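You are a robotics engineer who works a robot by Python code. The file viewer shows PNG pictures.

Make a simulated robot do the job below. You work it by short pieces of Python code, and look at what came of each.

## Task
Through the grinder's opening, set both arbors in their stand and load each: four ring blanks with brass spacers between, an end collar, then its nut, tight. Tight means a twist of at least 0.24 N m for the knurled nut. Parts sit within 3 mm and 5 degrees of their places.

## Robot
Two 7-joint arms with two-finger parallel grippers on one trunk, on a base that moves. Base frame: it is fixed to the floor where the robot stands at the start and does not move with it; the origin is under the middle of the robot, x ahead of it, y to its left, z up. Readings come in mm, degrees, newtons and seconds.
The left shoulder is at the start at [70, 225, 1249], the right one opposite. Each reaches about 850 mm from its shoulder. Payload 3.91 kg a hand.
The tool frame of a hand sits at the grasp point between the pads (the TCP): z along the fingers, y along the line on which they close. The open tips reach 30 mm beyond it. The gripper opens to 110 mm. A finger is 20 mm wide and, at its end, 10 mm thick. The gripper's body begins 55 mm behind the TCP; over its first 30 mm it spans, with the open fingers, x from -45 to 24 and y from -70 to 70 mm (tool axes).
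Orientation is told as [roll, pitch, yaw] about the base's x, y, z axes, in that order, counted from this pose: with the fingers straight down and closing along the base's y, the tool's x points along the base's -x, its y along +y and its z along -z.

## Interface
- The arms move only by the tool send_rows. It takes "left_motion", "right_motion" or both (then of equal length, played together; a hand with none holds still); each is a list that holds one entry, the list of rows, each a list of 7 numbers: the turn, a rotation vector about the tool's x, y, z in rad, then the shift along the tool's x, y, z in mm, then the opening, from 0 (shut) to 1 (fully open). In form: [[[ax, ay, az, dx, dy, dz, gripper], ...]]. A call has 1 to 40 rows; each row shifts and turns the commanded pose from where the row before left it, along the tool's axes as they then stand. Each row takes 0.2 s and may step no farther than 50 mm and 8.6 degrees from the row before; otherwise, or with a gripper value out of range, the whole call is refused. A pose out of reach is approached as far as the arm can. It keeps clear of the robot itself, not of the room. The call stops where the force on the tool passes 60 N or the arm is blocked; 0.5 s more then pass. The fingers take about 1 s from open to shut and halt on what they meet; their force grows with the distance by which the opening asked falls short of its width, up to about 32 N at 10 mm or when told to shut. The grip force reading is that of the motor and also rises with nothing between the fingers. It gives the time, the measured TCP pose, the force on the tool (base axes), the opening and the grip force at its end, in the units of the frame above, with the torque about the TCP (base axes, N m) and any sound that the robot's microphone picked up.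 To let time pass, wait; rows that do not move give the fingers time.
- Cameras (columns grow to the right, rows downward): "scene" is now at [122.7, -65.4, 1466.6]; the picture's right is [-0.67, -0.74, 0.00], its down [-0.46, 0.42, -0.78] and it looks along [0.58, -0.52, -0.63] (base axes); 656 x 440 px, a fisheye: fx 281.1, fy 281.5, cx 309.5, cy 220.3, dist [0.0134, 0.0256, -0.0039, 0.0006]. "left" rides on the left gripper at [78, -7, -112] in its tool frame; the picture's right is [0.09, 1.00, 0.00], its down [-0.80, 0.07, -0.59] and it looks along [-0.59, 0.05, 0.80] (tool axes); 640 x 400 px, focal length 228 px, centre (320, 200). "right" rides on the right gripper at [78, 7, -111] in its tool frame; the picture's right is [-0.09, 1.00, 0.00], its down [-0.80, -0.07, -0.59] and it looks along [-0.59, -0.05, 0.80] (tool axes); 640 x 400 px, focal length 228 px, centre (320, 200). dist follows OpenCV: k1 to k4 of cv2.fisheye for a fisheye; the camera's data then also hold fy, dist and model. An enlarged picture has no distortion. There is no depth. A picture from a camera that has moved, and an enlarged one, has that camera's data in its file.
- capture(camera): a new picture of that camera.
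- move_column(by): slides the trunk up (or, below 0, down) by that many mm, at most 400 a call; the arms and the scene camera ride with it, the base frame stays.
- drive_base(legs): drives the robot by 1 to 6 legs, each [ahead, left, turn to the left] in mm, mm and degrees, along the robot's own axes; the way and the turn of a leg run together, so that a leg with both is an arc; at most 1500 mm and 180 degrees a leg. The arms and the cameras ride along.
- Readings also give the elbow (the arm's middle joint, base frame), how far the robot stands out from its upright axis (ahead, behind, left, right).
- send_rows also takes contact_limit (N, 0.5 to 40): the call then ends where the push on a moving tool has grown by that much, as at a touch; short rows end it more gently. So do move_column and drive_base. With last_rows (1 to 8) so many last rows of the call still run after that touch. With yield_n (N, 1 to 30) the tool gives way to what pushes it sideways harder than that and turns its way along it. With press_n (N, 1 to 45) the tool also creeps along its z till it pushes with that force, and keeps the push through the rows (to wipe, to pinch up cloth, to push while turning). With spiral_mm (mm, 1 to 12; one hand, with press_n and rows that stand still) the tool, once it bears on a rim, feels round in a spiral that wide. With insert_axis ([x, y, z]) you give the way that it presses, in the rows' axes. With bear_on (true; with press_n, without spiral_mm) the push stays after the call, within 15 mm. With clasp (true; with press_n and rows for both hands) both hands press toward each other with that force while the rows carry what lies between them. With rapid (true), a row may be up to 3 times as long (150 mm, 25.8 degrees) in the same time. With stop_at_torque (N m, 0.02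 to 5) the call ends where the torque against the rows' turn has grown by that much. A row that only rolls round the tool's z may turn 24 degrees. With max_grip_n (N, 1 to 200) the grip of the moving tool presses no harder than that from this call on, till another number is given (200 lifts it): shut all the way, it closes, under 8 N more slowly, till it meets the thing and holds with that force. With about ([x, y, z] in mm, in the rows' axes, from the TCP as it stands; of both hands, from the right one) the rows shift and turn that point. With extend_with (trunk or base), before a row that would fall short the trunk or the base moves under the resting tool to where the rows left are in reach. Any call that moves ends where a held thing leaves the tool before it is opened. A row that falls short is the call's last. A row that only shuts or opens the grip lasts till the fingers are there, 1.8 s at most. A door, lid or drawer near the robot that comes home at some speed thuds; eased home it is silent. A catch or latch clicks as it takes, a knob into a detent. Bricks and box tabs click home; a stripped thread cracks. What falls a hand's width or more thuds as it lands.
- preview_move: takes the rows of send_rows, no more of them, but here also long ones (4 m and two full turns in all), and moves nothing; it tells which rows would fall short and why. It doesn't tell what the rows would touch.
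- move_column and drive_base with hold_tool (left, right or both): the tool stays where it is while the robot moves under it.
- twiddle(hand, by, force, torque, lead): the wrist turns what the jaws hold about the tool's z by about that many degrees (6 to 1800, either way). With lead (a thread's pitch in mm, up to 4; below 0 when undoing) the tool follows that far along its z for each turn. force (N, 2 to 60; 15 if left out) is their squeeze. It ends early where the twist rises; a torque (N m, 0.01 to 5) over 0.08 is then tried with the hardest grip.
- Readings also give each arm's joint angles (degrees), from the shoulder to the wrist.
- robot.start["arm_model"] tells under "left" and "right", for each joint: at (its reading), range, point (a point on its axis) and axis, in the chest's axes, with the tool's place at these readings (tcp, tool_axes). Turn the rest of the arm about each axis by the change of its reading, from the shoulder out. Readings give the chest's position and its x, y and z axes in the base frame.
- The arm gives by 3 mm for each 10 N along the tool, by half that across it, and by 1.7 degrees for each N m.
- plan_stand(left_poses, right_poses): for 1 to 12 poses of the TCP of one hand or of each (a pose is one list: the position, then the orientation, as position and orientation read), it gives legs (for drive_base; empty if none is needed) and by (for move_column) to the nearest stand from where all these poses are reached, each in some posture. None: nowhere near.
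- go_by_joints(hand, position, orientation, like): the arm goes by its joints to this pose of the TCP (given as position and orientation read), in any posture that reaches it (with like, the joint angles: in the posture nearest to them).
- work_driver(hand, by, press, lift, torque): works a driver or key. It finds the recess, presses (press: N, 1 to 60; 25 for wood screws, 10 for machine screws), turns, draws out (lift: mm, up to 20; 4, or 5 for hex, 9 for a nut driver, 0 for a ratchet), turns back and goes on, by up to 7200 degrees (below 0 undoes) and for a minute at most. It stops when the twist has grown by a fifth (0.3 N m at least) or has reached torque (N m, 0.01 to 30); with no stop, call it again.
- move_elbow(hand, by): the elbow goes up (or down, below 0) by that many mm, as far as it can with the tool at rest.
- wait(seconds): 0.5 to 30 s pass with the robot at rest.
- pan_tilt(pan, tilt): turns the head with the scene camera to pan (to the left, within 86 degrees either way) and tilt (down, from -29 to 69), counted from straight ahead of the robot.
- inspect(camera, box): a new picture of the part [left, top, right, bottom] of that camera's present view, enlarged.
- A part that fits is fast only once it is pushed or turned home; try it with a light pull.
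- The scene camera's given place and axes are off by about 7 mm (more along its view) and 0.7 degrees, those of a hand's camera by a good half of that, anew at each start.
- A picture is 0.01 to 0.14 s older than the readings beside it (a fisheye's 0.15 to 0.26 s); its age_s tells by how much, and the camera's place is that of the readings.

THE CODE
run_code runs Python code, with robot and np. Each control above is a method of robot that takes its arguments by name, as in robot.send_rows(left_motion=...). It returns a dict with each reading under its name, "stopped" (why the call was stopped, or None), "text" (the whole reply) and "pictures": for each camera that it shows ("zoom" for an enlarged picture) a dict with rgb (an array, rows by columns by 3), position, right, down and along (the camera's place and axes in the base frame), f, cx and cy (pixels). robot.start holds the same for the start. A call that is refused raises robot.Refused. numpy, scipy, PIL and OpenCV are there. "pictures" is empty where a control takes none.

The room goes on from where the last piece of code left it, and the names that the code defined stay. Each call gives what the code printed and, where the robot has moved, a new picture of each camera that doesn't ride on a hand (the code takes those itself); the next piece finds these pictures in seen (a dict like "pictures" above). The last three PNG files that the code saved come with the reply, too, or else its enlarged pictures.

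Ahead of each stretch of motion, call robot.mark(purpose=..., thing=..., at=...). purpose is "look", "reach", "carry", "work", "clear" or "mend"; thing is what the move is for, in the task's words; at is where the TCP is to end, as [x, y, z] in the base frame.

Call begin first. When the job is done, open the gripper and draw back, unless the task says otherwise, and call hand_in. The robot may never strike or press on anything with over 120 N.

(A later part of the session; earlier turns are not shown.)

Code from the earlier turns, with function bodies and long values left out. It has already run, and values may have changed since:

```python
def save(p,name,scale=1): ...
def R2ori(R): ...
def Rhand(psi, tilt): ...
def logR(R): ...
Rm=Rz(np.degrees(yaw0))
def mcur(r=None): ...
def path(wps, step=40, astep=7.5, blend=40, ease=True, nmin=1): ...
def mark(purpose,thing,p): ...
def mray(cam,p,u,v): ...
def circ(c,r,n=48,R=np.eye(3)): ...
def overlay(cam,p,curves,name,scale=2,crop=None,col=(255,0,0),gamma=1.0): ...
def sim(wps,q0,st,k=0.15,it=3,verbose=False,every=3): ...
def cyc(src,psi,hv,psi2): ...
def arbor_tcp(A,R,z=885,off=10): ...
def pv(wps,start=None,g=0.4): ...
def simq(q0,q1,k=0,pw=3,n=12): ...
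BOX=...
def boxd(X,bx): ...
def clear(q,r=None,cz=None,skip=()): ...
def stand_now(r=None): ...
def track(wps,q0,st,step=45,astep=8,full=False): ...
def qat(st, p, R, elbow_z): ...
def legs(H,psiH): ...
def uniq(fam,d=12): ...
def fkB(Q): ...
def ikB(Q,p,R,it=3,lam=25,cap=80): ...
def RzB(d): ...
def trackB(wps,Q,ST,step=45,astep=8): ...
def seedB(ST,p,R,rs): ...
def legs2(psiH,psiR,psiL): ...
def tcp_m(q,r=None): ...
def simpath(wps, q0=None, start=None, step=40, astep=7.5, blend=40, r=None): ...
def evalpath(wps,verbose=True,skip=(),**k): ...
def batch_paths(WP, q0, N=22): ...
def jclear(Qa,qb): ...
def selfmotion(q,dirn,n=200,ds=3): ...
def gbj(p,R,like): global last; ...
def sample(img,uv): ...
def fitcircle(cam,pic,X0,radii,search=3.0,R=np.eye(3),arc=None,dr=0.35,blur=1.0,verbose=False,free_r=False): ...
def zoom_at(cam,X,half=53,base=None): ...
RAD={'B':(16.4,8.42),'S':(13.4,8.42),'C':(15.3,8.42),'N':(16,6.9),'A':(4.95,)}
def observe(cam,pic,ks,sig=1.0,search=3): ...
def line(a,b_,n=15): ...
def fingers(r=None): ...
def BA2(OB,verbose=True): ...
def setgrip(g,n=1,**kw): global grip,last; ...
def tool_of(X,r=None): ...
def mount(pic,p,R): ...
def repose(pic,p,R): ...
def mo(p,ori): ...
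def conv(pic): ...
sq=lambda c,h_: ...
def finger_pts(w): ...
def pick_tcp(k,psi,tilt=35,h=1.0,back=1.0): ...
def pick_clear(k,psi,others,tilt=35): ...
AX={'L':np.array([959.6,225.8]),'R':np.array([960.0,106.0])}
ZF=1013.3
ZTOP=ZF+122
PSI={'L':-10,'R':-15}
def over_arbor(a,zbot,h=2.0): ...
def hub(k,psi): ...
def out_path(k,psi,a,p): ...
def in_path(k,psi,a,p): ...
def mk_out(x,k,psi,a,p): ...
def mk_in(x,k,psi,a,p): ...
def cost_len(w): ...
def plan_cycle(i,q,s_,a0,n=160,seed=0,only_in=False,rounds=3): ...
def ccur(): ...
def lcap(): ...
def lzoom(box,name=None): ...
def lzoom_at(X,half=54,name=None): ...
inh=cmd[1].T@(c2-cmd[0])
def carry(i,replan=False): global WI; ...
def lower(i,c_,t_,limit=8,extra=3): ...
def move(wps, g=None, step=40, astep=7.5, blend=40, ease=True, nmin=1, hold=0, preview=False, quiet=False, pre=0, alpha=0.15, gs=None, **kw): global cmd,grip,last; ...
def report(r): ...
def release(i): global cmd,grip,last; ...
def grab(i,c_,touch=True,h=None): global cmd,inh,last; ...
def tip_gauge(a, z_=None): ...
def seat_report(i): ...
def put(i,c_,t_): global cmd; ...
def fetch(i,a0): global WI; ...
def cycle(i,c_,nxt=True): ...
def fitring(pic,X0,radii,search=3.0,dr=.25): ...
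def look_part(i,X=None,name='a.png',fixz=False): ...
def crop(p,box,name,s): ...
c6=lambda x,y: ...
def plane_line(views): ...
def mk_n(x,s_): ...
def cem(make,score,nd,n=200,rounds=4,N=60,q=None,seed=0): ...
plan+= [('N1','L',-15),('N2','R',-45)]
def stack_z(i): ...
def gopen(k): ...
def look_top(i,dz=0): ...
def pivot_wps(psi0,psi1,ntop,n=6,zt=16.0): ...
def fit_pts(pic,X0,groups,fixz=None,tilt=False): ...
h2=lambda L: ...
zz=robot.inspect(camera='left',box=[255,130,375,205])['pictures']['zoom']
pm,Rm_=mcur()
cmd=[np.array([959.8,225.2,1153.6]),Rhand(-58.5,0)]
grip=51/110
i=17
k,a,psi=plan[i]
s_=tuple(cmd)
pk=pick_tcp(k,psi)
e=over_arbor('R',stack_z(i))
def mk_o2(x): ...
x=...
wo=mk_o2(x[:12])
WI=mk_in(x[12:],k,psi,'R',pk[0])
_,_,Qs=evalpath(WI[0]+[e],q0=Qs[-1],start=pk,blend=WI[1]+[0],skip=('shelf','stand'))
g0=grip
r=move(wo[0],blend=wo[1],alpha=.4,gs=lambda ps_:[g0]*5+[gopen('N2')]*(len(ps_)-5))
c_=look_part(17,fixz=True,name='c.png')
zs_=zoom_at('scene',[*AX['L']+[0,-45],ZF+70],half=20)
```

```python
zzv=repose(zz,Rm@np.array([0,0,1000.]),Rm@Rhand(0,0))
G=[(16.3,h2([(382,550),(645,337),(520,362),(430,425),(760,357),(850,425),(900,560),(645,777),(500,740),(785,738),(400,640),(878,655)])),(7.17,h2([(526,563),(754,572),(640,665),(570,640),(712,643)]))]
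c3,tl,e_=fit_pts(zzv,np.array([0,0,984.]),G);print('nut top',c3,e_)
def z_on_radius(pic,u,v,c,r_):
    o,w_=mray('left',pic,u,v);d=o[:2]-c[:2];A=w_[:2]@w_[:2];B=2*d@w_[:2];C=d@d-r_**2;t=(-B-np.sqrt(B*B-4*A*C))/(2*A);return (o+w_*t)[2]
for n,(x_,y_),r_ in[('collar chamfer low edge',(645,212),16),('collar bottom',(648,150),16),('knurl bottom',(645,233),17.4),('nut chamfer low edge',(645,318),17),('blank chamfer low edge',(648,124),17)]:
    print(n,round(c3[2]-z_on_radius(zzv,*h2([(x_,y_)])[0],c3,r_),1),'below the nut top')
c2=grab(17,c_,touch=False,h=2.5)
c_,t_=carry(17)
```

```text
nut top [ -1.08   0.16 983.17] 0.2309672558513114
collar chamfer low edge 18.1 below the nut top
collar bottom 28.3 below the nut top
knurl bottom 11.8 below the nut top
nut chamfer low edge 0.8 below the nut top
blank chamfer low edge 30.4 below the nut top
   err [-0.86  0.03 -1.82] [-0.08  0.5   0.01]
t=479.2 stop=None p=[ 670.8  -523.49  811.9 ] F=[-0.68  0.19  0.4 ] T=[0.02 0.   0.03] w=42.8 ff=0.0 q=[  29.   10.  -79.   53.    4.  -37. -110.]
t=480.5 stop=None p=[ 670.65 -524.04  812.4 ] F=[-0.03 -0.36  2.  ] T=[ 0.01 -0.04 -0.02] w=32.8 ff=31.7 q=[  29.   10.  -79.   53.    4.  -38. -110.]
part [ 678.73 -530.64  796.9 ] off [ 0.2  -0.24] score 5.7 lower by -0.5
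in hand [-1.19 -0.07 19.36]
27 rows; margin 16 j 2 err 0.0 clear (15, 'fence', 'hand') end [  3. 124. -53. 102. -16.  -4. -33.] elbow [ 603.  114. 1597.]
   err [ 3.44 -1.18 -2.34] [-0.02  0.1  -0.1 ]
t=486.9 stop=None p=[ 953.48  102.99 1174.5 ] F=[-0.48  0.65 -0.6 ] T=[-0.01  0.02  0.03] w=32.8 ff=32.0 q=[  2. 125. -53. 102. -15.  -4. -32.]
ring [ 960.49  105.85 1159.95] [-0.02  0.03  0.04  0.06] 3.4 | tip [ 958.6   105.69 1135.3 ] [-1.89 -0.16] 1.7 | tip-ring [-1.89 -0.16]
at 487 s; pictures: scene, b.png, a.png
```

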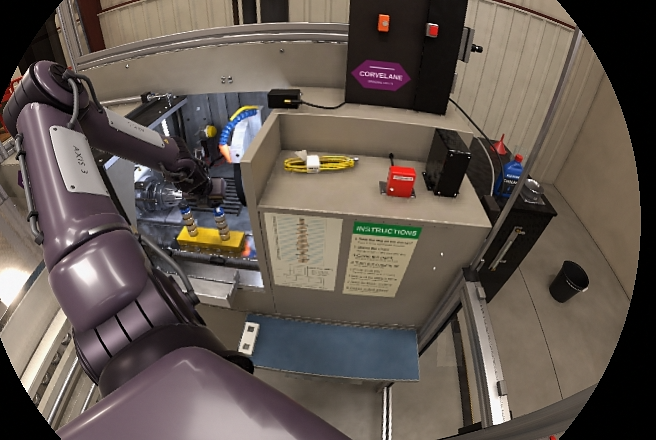

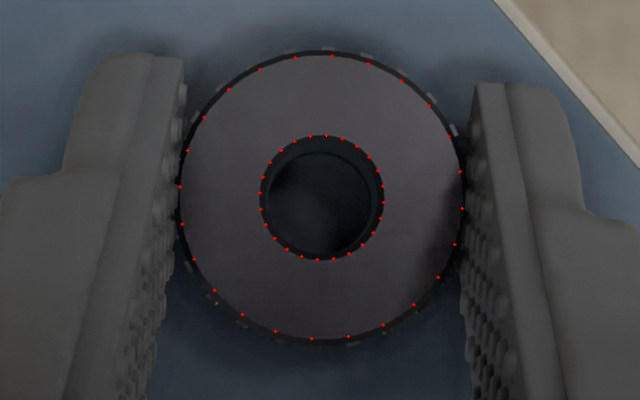

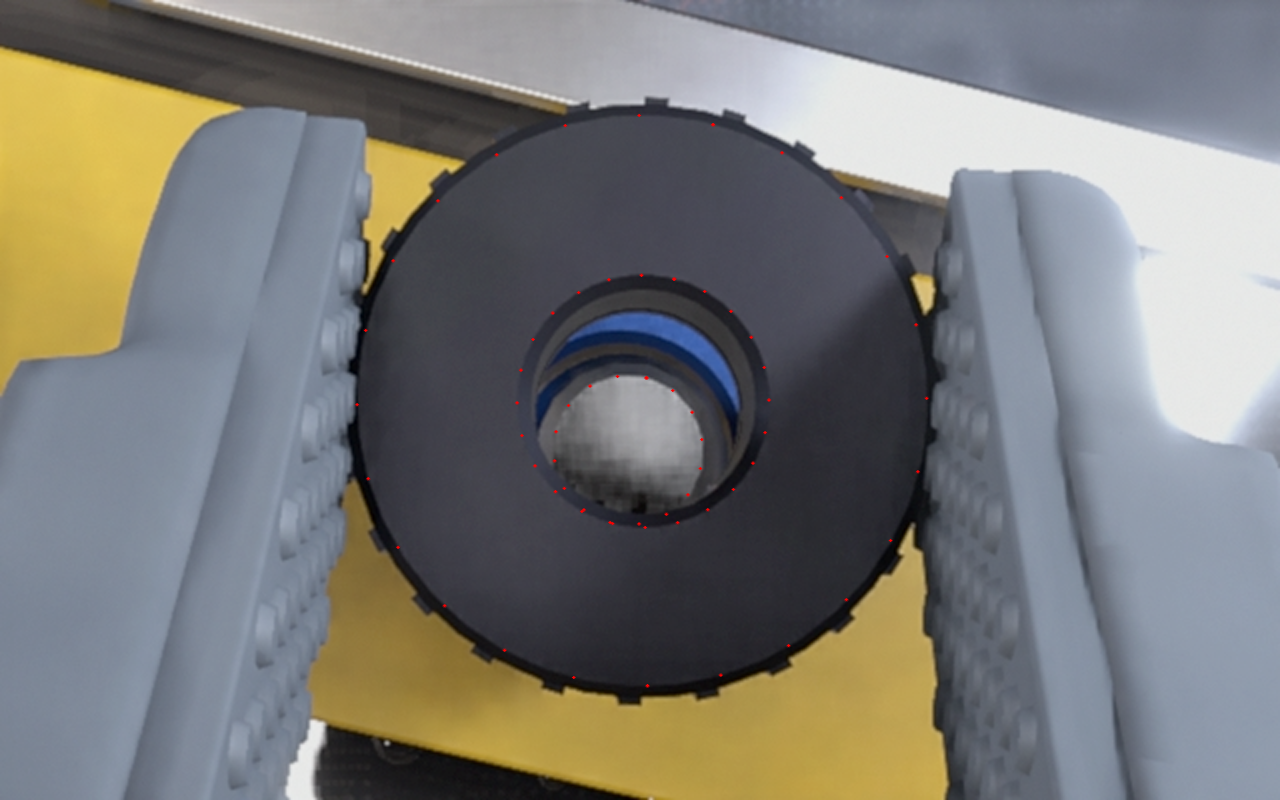

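```python
cmd[0]=cmd[0]-np.r_[t_[:2]-AX['R'],0]*.8
d=np.r_[(t_-c_)[:2],0];p,R=cmd;p_h=p.copy()
mark('carry','knurled nut',p+d+[0,0,-15])
r=move([(p+d+[0,0,-3],R),(p+d+[0,0,-22],R)],step=1.5,blend=0,ease=False,contact_limit=4)
print('went down',p_h[2]-cmd[0][2])
T_,s=tip_gauge('R');top=(cmd[0]+cmd[1]@inh);print('tip',T_,s,'nut top',top)
c_,t_=look_top(17)
zs_=zoom_at('scene',[*AX['R'],ZTOP],half=18);save(zs_,'b.png')
```

```text
t=490.3 stop=stopped in row 14 (left hand): the force on the tool changed by as much as was asked; the commanded pose now lies on the row's line, as far along as the tool got p=[ 949.07  103.5  1160.9 ] F=[-0.11 -0.41  0.4 ] T=[ 0.01  0.03 -0.03] w=32.8 ff=31.8 q=[  1. 123. -54. 102. -14.  -6. -33.]
went down 15.590550833963789
tip [ 959.54  105.95 1138.6 ] 2.5838467052759713 nut top [ 959.74  105.91 1144.36]
ring [ 959.7   105.89 1144.36] [-0.04 -0.02  0.08  0.05] 3.4 | tip [ 959.73  105.89 1135.3 ] [0.03 0.  ] 3.4 | tip-ring [0.03 0.  ]
at 490 s; pictures: scene, a.png, b.png
```

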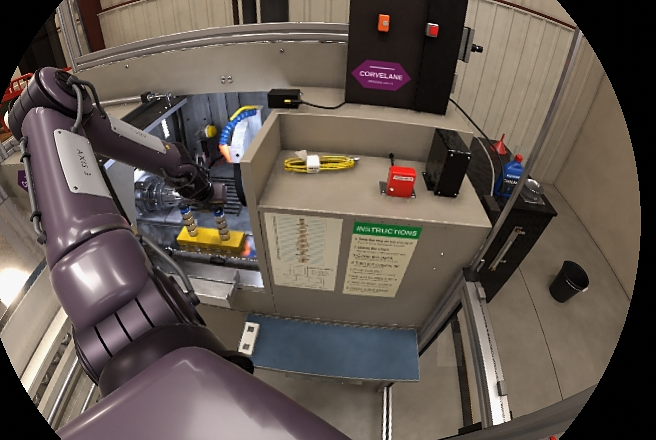

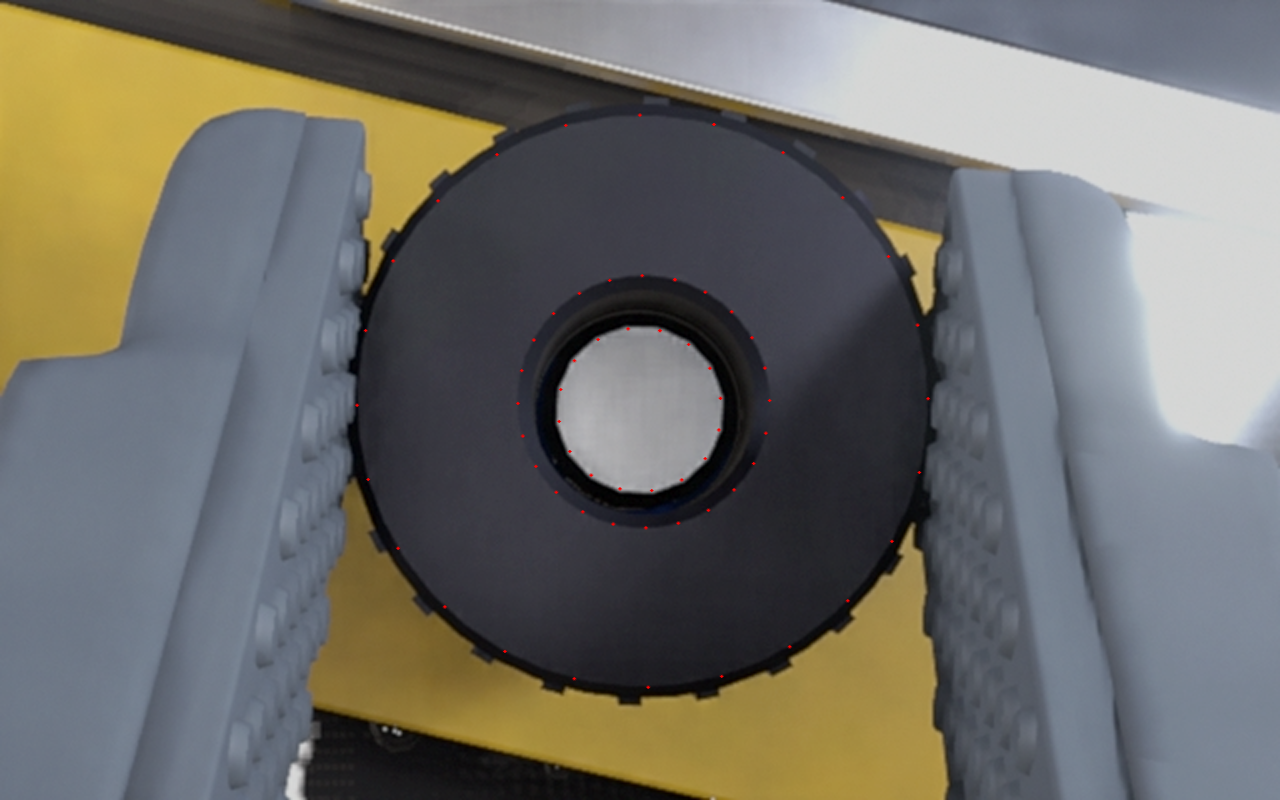

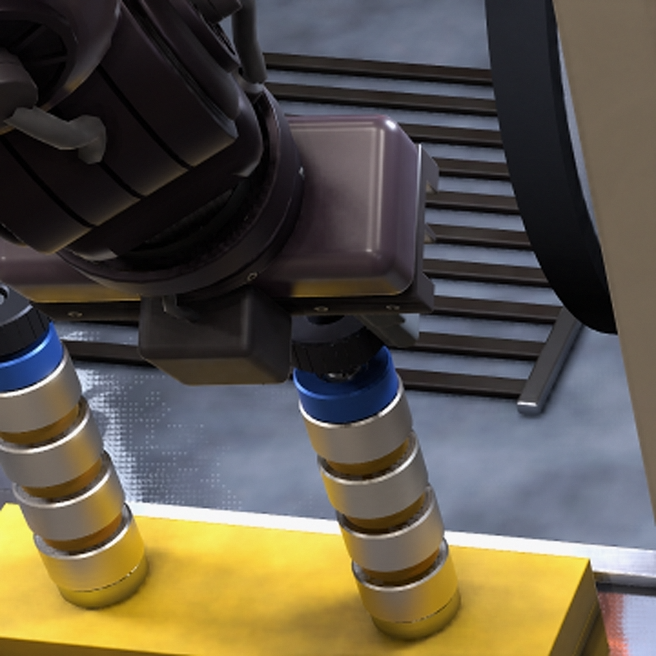

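```python
ntop=cmd[0]+cmd[1]@inh;ntop[:2]=t_[:2];ntop[2]+=0.4
for p1 in(35,60,85):
    w=pivot_wps(10,p1,ntop);_,_,Qs=evalpath(w,start=tuple(cmd),blend=0,skip=('stand',));print(np.round(tcp_m(Qs[-1])[2][4]))
    _,_,Q2=evalpath([(w[-1][0],Rhand(p1-a_,0)) for a_ in(70,140,210)],q0=Qs[-1],start=w[-1]);print([clear(q)[0] for q in Q2[::2]])
w=pivot_wps(10,60,ntop);_=move(w,blend=0,preview=True)
```

```text
7 rows; margin 25 j 2 err 0.0 clear (42, 'side', 'fore') end [-34. 117. -13.  66. -50.  39. -22.] elbow [ 680.   77. 1538.]
[ 934.   67. 1409.]
30 rows; margin -4 j 7 err 0.0 clear (21, 'side', 'hand') end [ -52.  140.  -49.   71.   27.   46. -176.] elbow [ 713.  -28. 1566.]
[48, 41, 36, 36, 41, 52, 40, 29, 22, 21, 25, 35, 50, 62, 61]
10 rows; margin 25 j 2 err 0.0 clear (29, 'side', 'fore') end [-35. 113.  -5.  63. -59.  34.  -3.] elbow [ 678.   88. 1523.]
[ 941.   68. 1412.]
30 rows; margin 10 j 2 err 0.0 clear (21, 'side', 'hand') end [ -47.  137.  -44.   72.   14.   47. -160.] elbow [ 705.  -11. 1575.]
[50, 49, 48, 39, 35, 37, 44, 52, 37, 26, 21, 22, 28, 39, 54]
13 rows; margin 19 j 5 err 0.0 clear (18, 'side', 'fore') end [-37. 109.   3.  61. -65.  30.  17.] elbow [ 677.   95. 1509.]
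[ 946.   71. 1416.]
30 rows; margin 13 j 2 err 0.0 clear (21, 'side', 'hand') end [ -42.  134.  -39.   73.   -0.   48. -146.] elbow [ 697.    8. 1578.]
[53, 52, 50, 49, 45, 37, 35, 38, 47, 47, 33, 24, 21, 23, 30]
10 rows: every row is in reach
at 490 s; pictures: scene
```

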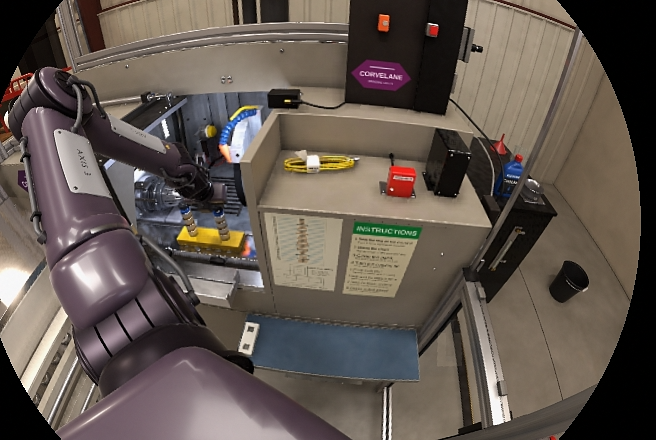

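```python
w=pivot_wps(10,45,ntop)
mark('reach','knurled nut',w[-1][0])
r=setgrip(47/110)
z_=lzoom_at(ntop);cn,s,x=fitring(z_,ntop,RAD['N'],search=1.5);print('free nut',cn,s,x)
assert np.linalg.norm(cn[:2]-ntop[:2])<1.5
r=move(w,blend=0,astep=5.5,hold=1,alpha=0)
z_=lzoom([255,130,375,205])
cn,s,x=fitcircle('left',z_,ntop,(16.3,7.17),search=2.5,dr=.2);print(cn,s,x,cmd[1].T@(cn-cmd[0]))
overlay('left',z_,[circ(cn,r_,24) for r_ in RAD['N']],'a.png',2,gamma=.7)
```

```text
t=491.2 stop=None p=[ 949.33  103.64 1161.1 ] F=[0.24 0.59 0.2 ] T=[-0.03 -0.02 -0.02] w=46.9 ff=0.1 q=[  1. 123. -54. 102. -14.  -6. -33.]
free nut [ 960.7   106.03 1144.76] 4.640695105515777 [0.97 0.14 0.74]
   err [ 1.19 -2.05 -0.56] [0.21 0.07 0.  ]
t=493.8 stop=None p=[ 960.91  103.84 1160.2 ] F=[ 1.16 -0.84  0.3 ] T=[0.   0.01 0.05] w=46.9 ff=0.0 q=[-33. 115. -12.  65. -53.  37. -14.]
[ 958.68  105.94 1144.76] 3.174660953555443 [-1.05  0.05] [-0.71 -0.78 16.  ]
at 494 s; pictures: scene, a.png
```

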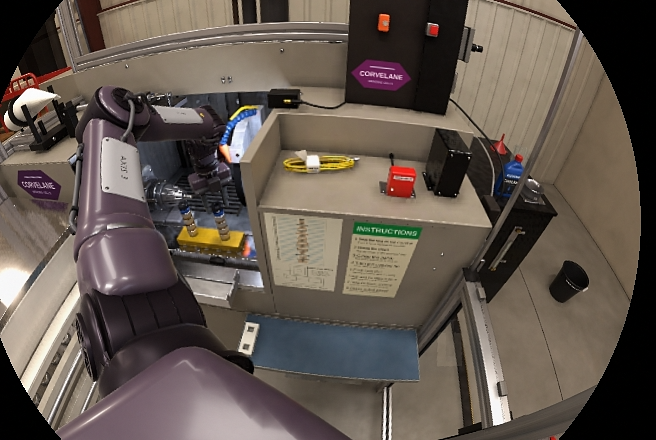

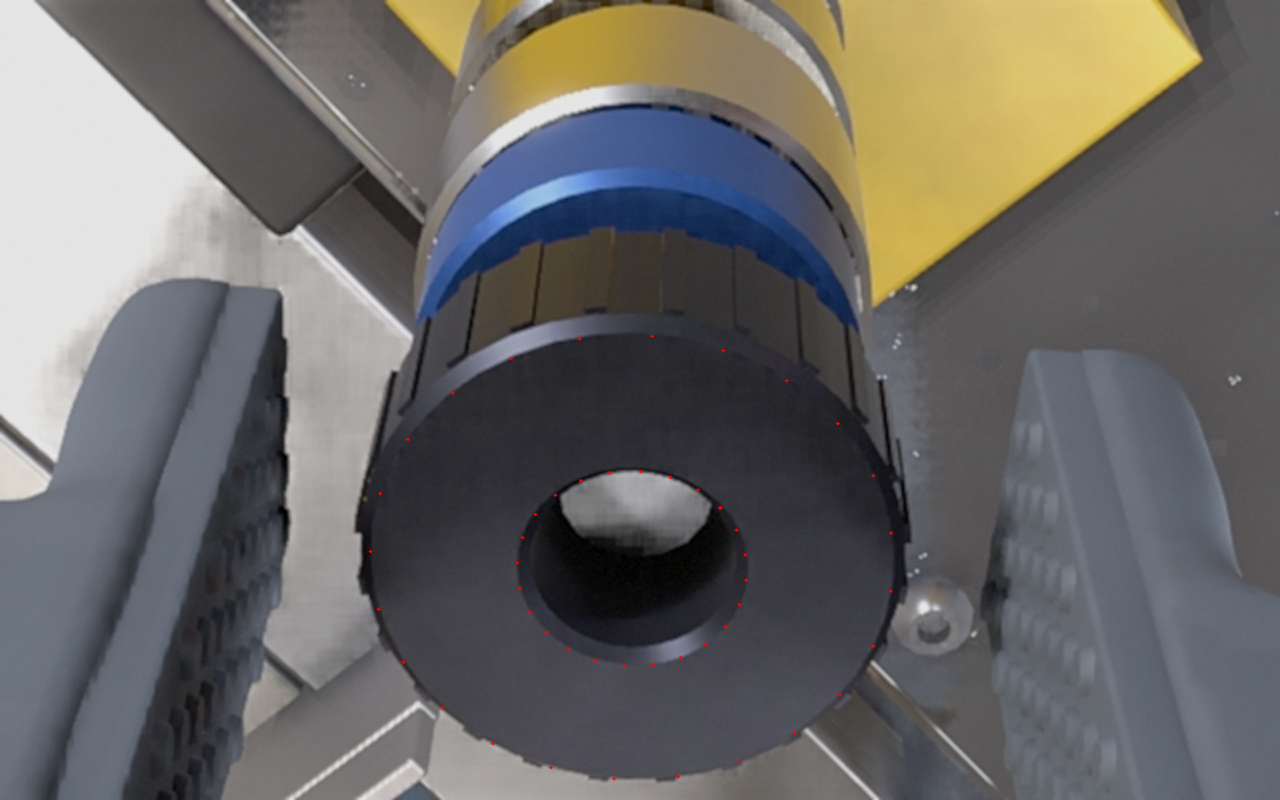

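```python
print(mcur(), cmd, grip)
mark('work','knurled nut',np.array([959.7,105.9,1153.0]))
r=move([(cmd[0]+cmd[1]@np.array([-0.5,-0.65,0]),cmd[1])],g=42/110,ease=False,alpha=0)
r=robot.twiddle(hand='left',by=1800,force=15,torque=0.35,lead=1.75);last=r;report(r)
print(r['text'])
```

```text
(array([ 960.91,  103.84, 1160.2 ]), array([[ 0.71,  0.71, -0.  ],
       [ 0.71, -0.71,  0.  ],
       [ 0.  , -0.  , -1.  ]])) [array([ 959.73,  105.89, 1160.76]), array([[ 0.71,  0.71, -0.  ],
       [ 0.71, -0.71, -0.  ],
       [-0.  , -0.  , -1.  ]])] 0.42727272727272725
   err [-0.48 -0.8  -0.46] [ 0.21  0.21 -0.  ]
t=495.3 stop=None p=[ 958.43  105.2  1160.3 ] F=[-0.07  0.53 -0.3 ] T=[ 0.04 -0.01 -0.03] w=41.7 ff=0.1 q=[-32. 115. -12.  66. -54.  37. -15.]
t=559.3 stop=None p=[ 961.43  103.33 1155.3 ] F=[ 0.17  0.1  -0.6 ] T=[ 0.    0.01 -0.01] w=51.3 ff=0.0 q=[ -55.  141.  -51.   71.   33.   43. -163.]
    ['fingers rolled: 1110.0', 'strokes: 7']
clock: 559.3
left_position: [889.0, -380.4, 1155.3]
left_orientation: [0.6, -0.5, -15.2]
left_force: [0.2, 0.0, -0.6]
left_mean force: [-0.01, -0.01, 0.25]
left_ft_torque: [0.01, 0.01, -0.01]
left_width: 51.3
left_finger_force: 0.0
left_joint angles: [-54.6, 140.9, -51.3, 70.8, 33.0, 42.9, -162.7]
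left_elbow: [602.6, -390.4, 1562.4]
right_position: [34.9, -435.4, 793.9]
right_orientation: [28.0, -29.8, -62.8]
right_force: [-0.3, 0.9, -0.6]
right_mean force: [0.24, 0.05, -0.15]
right_ft_torque: [0.01, -0.02, 0.01]
right_width: 109.9
right_finger_force: 0.1
right_joint angles: [-54.9, 4.2, -1.2, 85.0, -29.0, 0.7, 1.3]
right_elbow: [-184.2, -274.2, 1253.9]
trunk travel left (down, up): [-936.0, 4.0]
robot x, y, heading: [111.4, -327.3, -66.5]
stands out: [422.0, 265.0, 744.0, 294.0]
chest position: [113.6, -325.8, 1441.4]
chest axes: [[0.402, -0.9156, -0.0013], [0.9156, 0.402, -0.0019], [0.0023, -0.0004, 1.0]]
head pan, tilt: [44.9, 42.1]
fingers rolled: 1110.0
strokes: 7
at 559 s; pictures: scene
```

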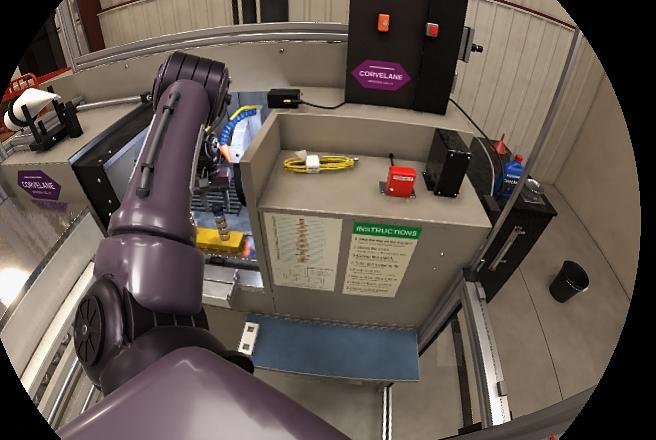

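```python
z=zoom_at('scene',[*AX['R'],ZTOP],half=18)
z2=robot.inspect(camera='left',box=[255,130,375,205])
print(type(z))
```

```text
<class 'dict'>
at 559 s; pictures: 429_zoom.png, 430_zoom.png
```

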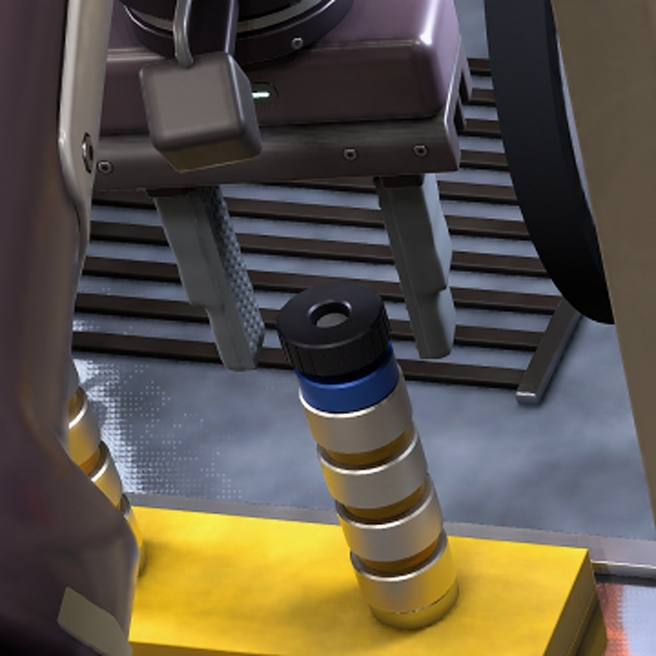

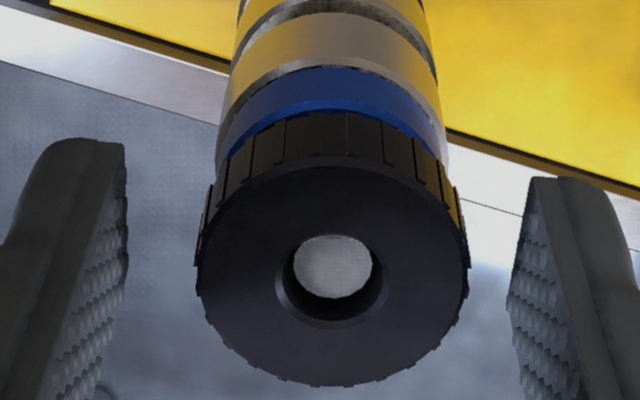

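```python
r=robot.twiddle(hand='left',by=900,force=15,torque=0.35,lead=1.75);last=r;report(r)
print(r['stopped']); print(r['text'][-400:])
z=zoom_at('scene',[*AX['R'],ZTOP],half=18)
z2=robot.inspect(camera='left',box=[255,130,375,205])
```

```text
t=607.1 stop=the twist at the wrist rose to the torque asked for p=[ 958.48  104.08 1154.3 ] F=[ 0.46 -0.2   0.6 ] T=[-0.02  0.02  0.02] w=50.6 ff=0.0 q=[ -44.  135.  -40.   73.    4.   47. -107.]
    ['fingers rolled: 457.0', 'strokes: 5', 'stopped: the twist at the wrist rose to the torque asked for']
the twist at the wrist rose to the torque asked for
.2, -274.2, 1253.9]
trunk travel left (down, up): [-936.0, 4.0]
robot x, y, heading: [111.4, -327.3, -66.5]
stands out: [442.0, 265.0, 743.0, 294.0]
chest position: [113.6, -325.6, 1441.4]
chest axes: [[0.402, -0.9156, -0.0012], [0.9156, 0.402, -0.002], [0.0023, -0.0003, 1.0]]
head pan, tilt: [44.9, 42.1]
fingers rolled: 457.0
strokes: 5
stopped: the twist at the wrist rose to the torque asked for
at 607 s; pictures: scene, 433_zoom.png, 434_zoom.png
```

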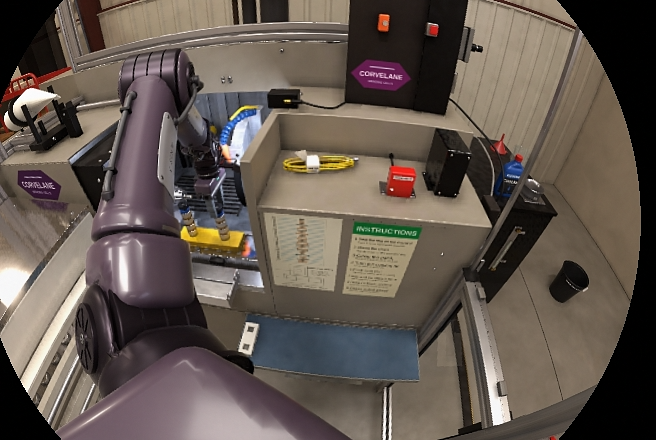

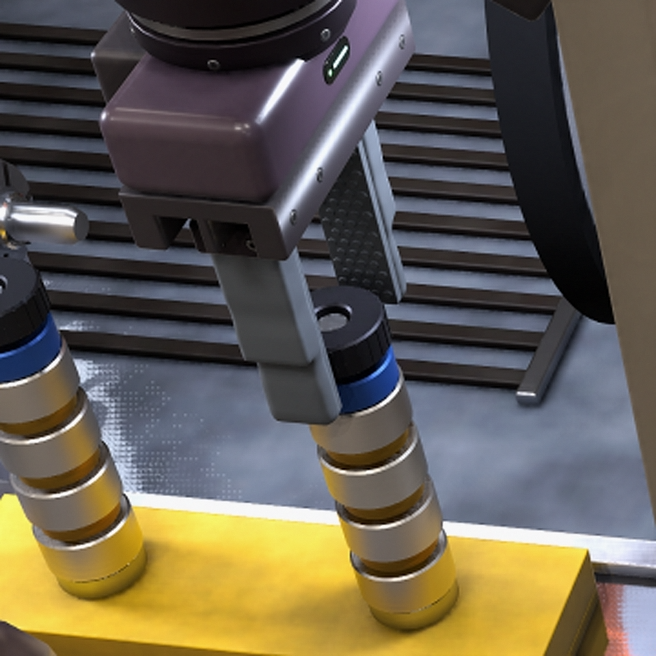

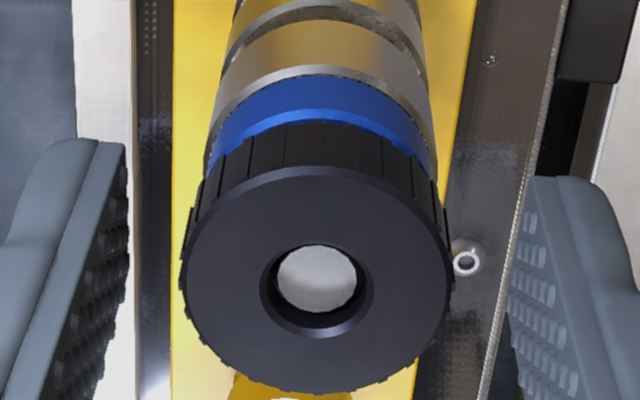

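```python
p,R=mcur(); print(p,R,R2ori(R))
print(BOX)
```

```text
[ 958.48  104.08 1154.3 ] [[ 0.02 -1.    0.  ]
 [-1.   -0.02  0.01]
 [-0.01 -0.   -1.  ]] [-0.1 -0.8 91. ]
{'wallR': ([822, -700, 0], [1400, -46, 1290]), 'side': ([821, -78, 0], [1400, -35, 1392]), 'low': ([822, -700, 0], [1400, 700, 962]), 'tray': ([741, 27, 944], [850, 295, 1001]), 'table': ([900, -40, 900], [1000, 350, 983]), 'stand': ([924, 48, 900], [992, 282, 1008]), 'hatch': ([825, 345, 0], [1400, 700, 1392]), 'feed': ([-500, 298, 0], [660, 700, 1125]), 'feed2': ([-500, 385, 0], [830, 700, 1260]), 'shelf': ([626, -562, 760], [820, 32, 784]), 'fence': ([-500, -700, 0], [900, -580, 2000]), 'noz': ([1115, -40, 900], [1400, 350, 1330]), 'chuck': ([1040, 250, 950], [1200, 400, 1150])}
at 607 s; pictures: none, as the robot has not moved
```

```python
cmd=[p.copy(),R.copy()];grip=51/110
for wps in (
 [(p+[0,0,42],R),([880,110,1196],Rhand(-65,12)),([770,105,1160],Rhand(-35,27)),([680,100,1120],Rhand(-20,35))],
 [(p+[0,0,42],R),([880,110,1196],Rhand(-70,8)),([770,105,1170],Rhand(-45,18)),([660,100,1140],Rhand(-25,25))],
 ):
    wps=[(np.array(a,float),b) for a,b in wps]
    res=evalpath(wps,start=tuple(cmd),blend=15)
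    print(np.round(res[2][::3]))
    rows=move(wps,blend=15,preview=True)
    ps_=path([tuple(cmd)]+wps,40,7.5,15,True,1)
    print(np.round([x[0] for x in ps_],1))
```

```text
13 rows; margin 8 j 2 err 0.0 clear (17, 'side', 'hand') end [  20.  135. -115.  132.   33.   -1.  -91.] elbow [ 524.  141. 1622.]
[[ -41.  137.  -42.   75.    4.   48. -107.]
 [ -22.  136.  -53.   88.    2.   45.  -99.]
 [  -2.  137.  -69.  105.    5.   32.  -89.]
 [  12.  139.  -88.  121.   15.   16.  -82.]
 [  20.  135. -115.  132.   33.   -1.  -91.]]
13 rows: every row is in reach
[[ 958.5  104.1 1173.7]
 [ 947.7  104.9 1195.9]
 [ 928.9  106.3 1196.2]
 [ 907.9  107.9 1196.1]
 [ 885.4  109.4 1195.5]
 [ 863.9  109.3 1190.7]
 [ 840.   108.2 1182.9]
 [ 816.1  107.1 1175.1]
 [ 792.2  106.  1167.3]
 [ 768.6  104.9 1159.1]
 [ 733.1  103.  1143.6]
 [ 697.7  101.  1127.9]
 [ 680.   100.  1120. ]]
12 rows; margin 3 j 2 err 0.0 clear (17, 'side', 'hand') end [  13.  143. -106.  136.   22.    5.  -89.] elbow [ 521.  105. 1661.]
[[ -41.  137.  -42.   75.    4.   48. -107.]
 [ -21.  138.  -54.   91.    2.   44.  -99.]
 [  -3.  140.  -70.  110.    5.   31.  -89.]
 [   9.  143.  -91.  128.   14.   14.  -85.]]
12 rows: every row is in reach
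[[ 958.5  104.1 1173. ]
 [ 947.   104.9 1196. ]
 [ 922.5  106.8 1196.2]
 [ 896.2  108.8 1196.1]
 [ 868.4  109.5 1193.2]
 [ 840.3  108.2 1186.6]
 [ 811.6  106.9 1179.8]
 [ 782.9  105.6 1173.1]
 [ 750.1  104.1 1164.6]
 [ 714.1  102.5 1154.8]
 [ 678.   100.8 1144.9]
 [ 660.   100.  1140. ]]
at 607 s; pictures: scene
```

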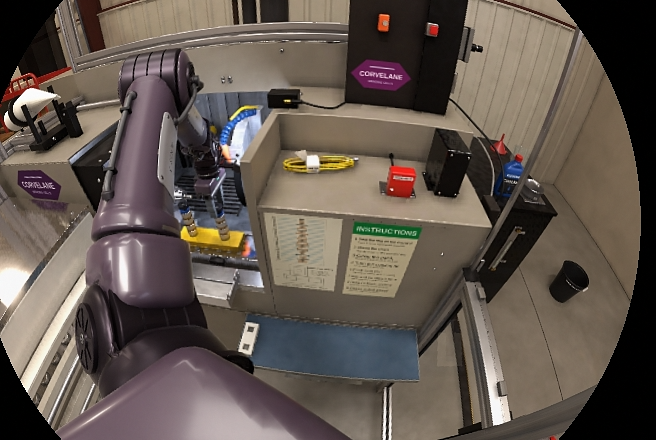

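```python
wps=[(p+[0,0,26],R),(p+[0,0,44],R),([880,125,1196],Rhand(-65,14)),([770,120,1155],Rhand(-35,29)),([690,110,1110],Rhand(-20,37))]
wps=[(np.array(a,float),b) for a,b in wps]
res=evalpath(wps,start=tuple(cmd),blend=10)
ps_=path([tuple(cmd)]+wps,40,7.5,10,True,1)
print(np.round([x[0] for x in ps_],1))
assert res[0]>3 and res[1][0]>10
gsf=lambda P:[51/110 if (x[0][0]>940) else 1.0 for x in P]
mark('clear','knurled nut',wps[-1][0])
r=move(wps,blend=10,gs=gsf)
z=zoom_at('scene',[959.8,166,ZF+65],half=24)
```

```text
13 rows; margin 9 j 2 err 0.0 clear (17, 'side', 'hand') end [  23.  131. -117.  128.   35.   -0.  -91.] elbow [ 526.  152. 1607.]
[[ 958.5  104.1 1173.8]
 [ 950.1  106.3 1198. ]
 [ 931.8  111.2 1197.5]
 [ 911.4  116.6 1196.9]
 [ 891.   122.1 1196.3]
 [ 868.9  124.5 1191.8]
 [ 844.8  123.4 1182.9]
 [ 820.7  122.3 1173.9]
 [ 796.6  121.2 1164.9]
 [ 773.4  120.1 1156.1]
 [ 740.8  116.3 1138.6]
 [ 706.9  112.1 1119.5]
 [ 690.   110.  1110. ]]
   err [ 0.73 -0.8  -1.1 ] [ 0.16 -0.27  0.18]
t=610.8 stop=None p=[ 690.73  109.2  1108.9 ] F=[0. 0. 0.] T=[ 0.01 -0.    0.02] w=110.3 ff=0.0 q=[  23.  131. -117.  127.   35.   -0.  -91.]
at 611 s; pictures: scene, 441_zoom.png
```

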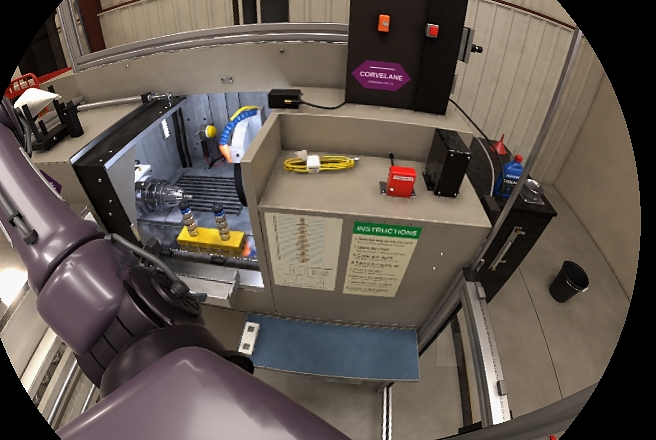

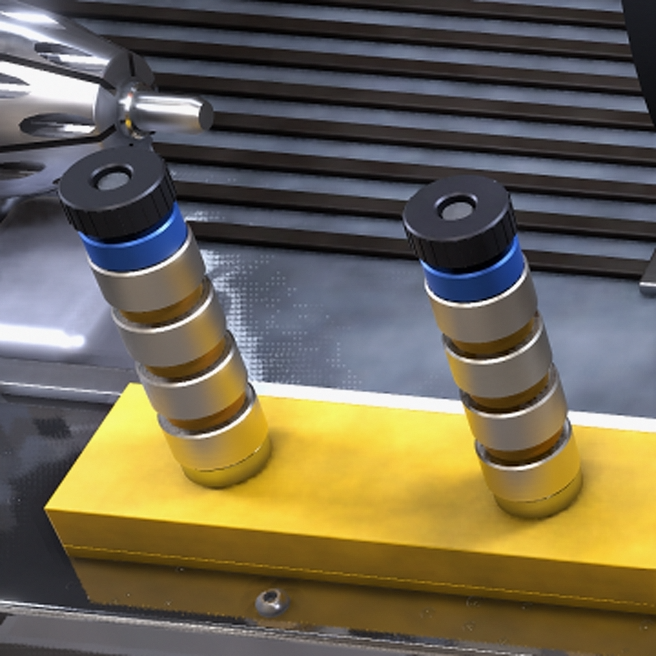

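```python
c=robot.capture(camera='left');pic=c['pictures']['left'];save(pic,'final_left.png',2)
def proj(pic,pm):
    d=Rm@np.array(pm,float)-np.array(pic['position'])
    zz=d@np.array(pic['along'])
    return np.array([pic['cx']+pic['f']*(d@np.array(pic['right']))/zz,pic['cy']+pic['f']*(d@np.array(pic['down']))/zz])
P=np.array([proj(pic,[*AX[k],zq]) for k in 'LR' for zq in (1000,1145)]);print(P)
lo=P.min(0)-25;hi=P.max(0)+25
box=[int(max(lo[0],0)),int(max(lo[1],0)),int(min(hi[0],640)),int(min(hi[1],400))];print(box)
if box[2]-box[0]>20 and box[3]-box[1]>20:
    zz=robot.inspect(camera='left',box=box);save(zz['pictures']['zoom'],'final_left_zoom.png',1)
```

```text
[[ 136.83  -18.18]
 [-129.85 -359.88]
 [ 248.5   -43.51]
 [ 160.24 -401.94]]
[0, 0, 273, 6]
at 611 s; pictures: final_left.png
```

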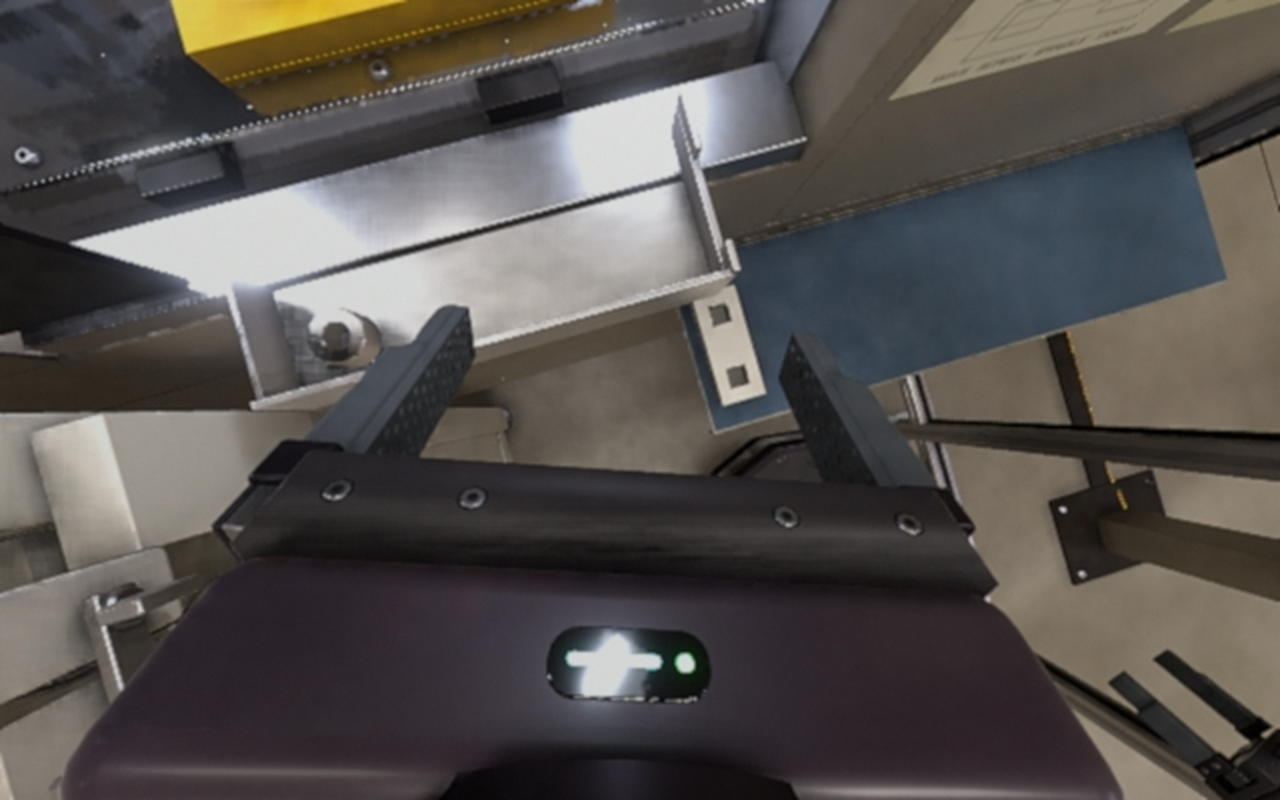

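```python
from PIL import Image
s=robot.start['pictures']; print(s.keys())
Image.fromarray(s['scene']['rgb']).resize((1312,880),Image.LANCZOS).save('start_scene.png')
zz=robot.inspect(camera='left',box=[120,135,220,205]);save(zz['pictures']['zoom'],'tray_now.png',1)
import glob,os
print(sorted(glob.glob('*.png'),key=os.path.getmtime)[:80])
```

```text
dict_keys(['scene', 'right', 'left'])
['z1.png', 'z2.png', 'z3.png', 'L0.png', 'R0.png', 'S0.png', 'zR.png', 'zL.png', 'zA.png', 'zB.png', 'zC.png', 'zD.png', 'zE.png', 'zF.png', 'zG.png', 'zH.png', 'zI.png', 'zJ.png', 'zK.png', 'S2.png', 'S1.png', 'v1.png', 'S3.png', 'L1.png', 'c.png', 'd.png', 'b.png', 'a.png', 'final_left.png', 'start_scene.png', 'tray_now.png']
at 611 s; pictures: start_scene.png, tray_now.png
```

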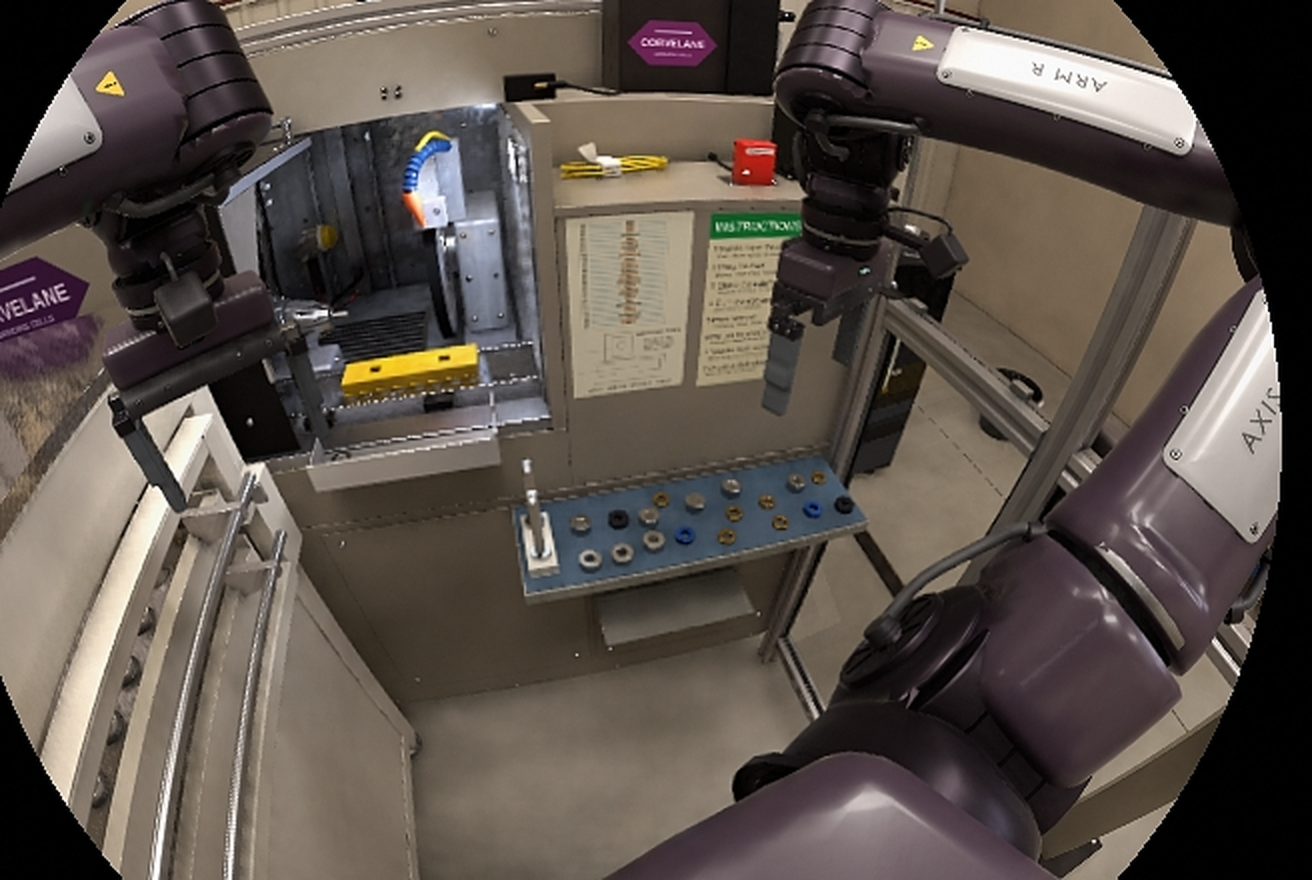

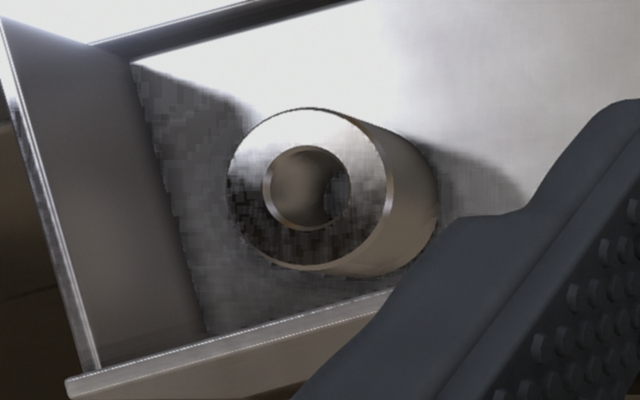

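Request:
hand_in()

```text
Handed in.
```

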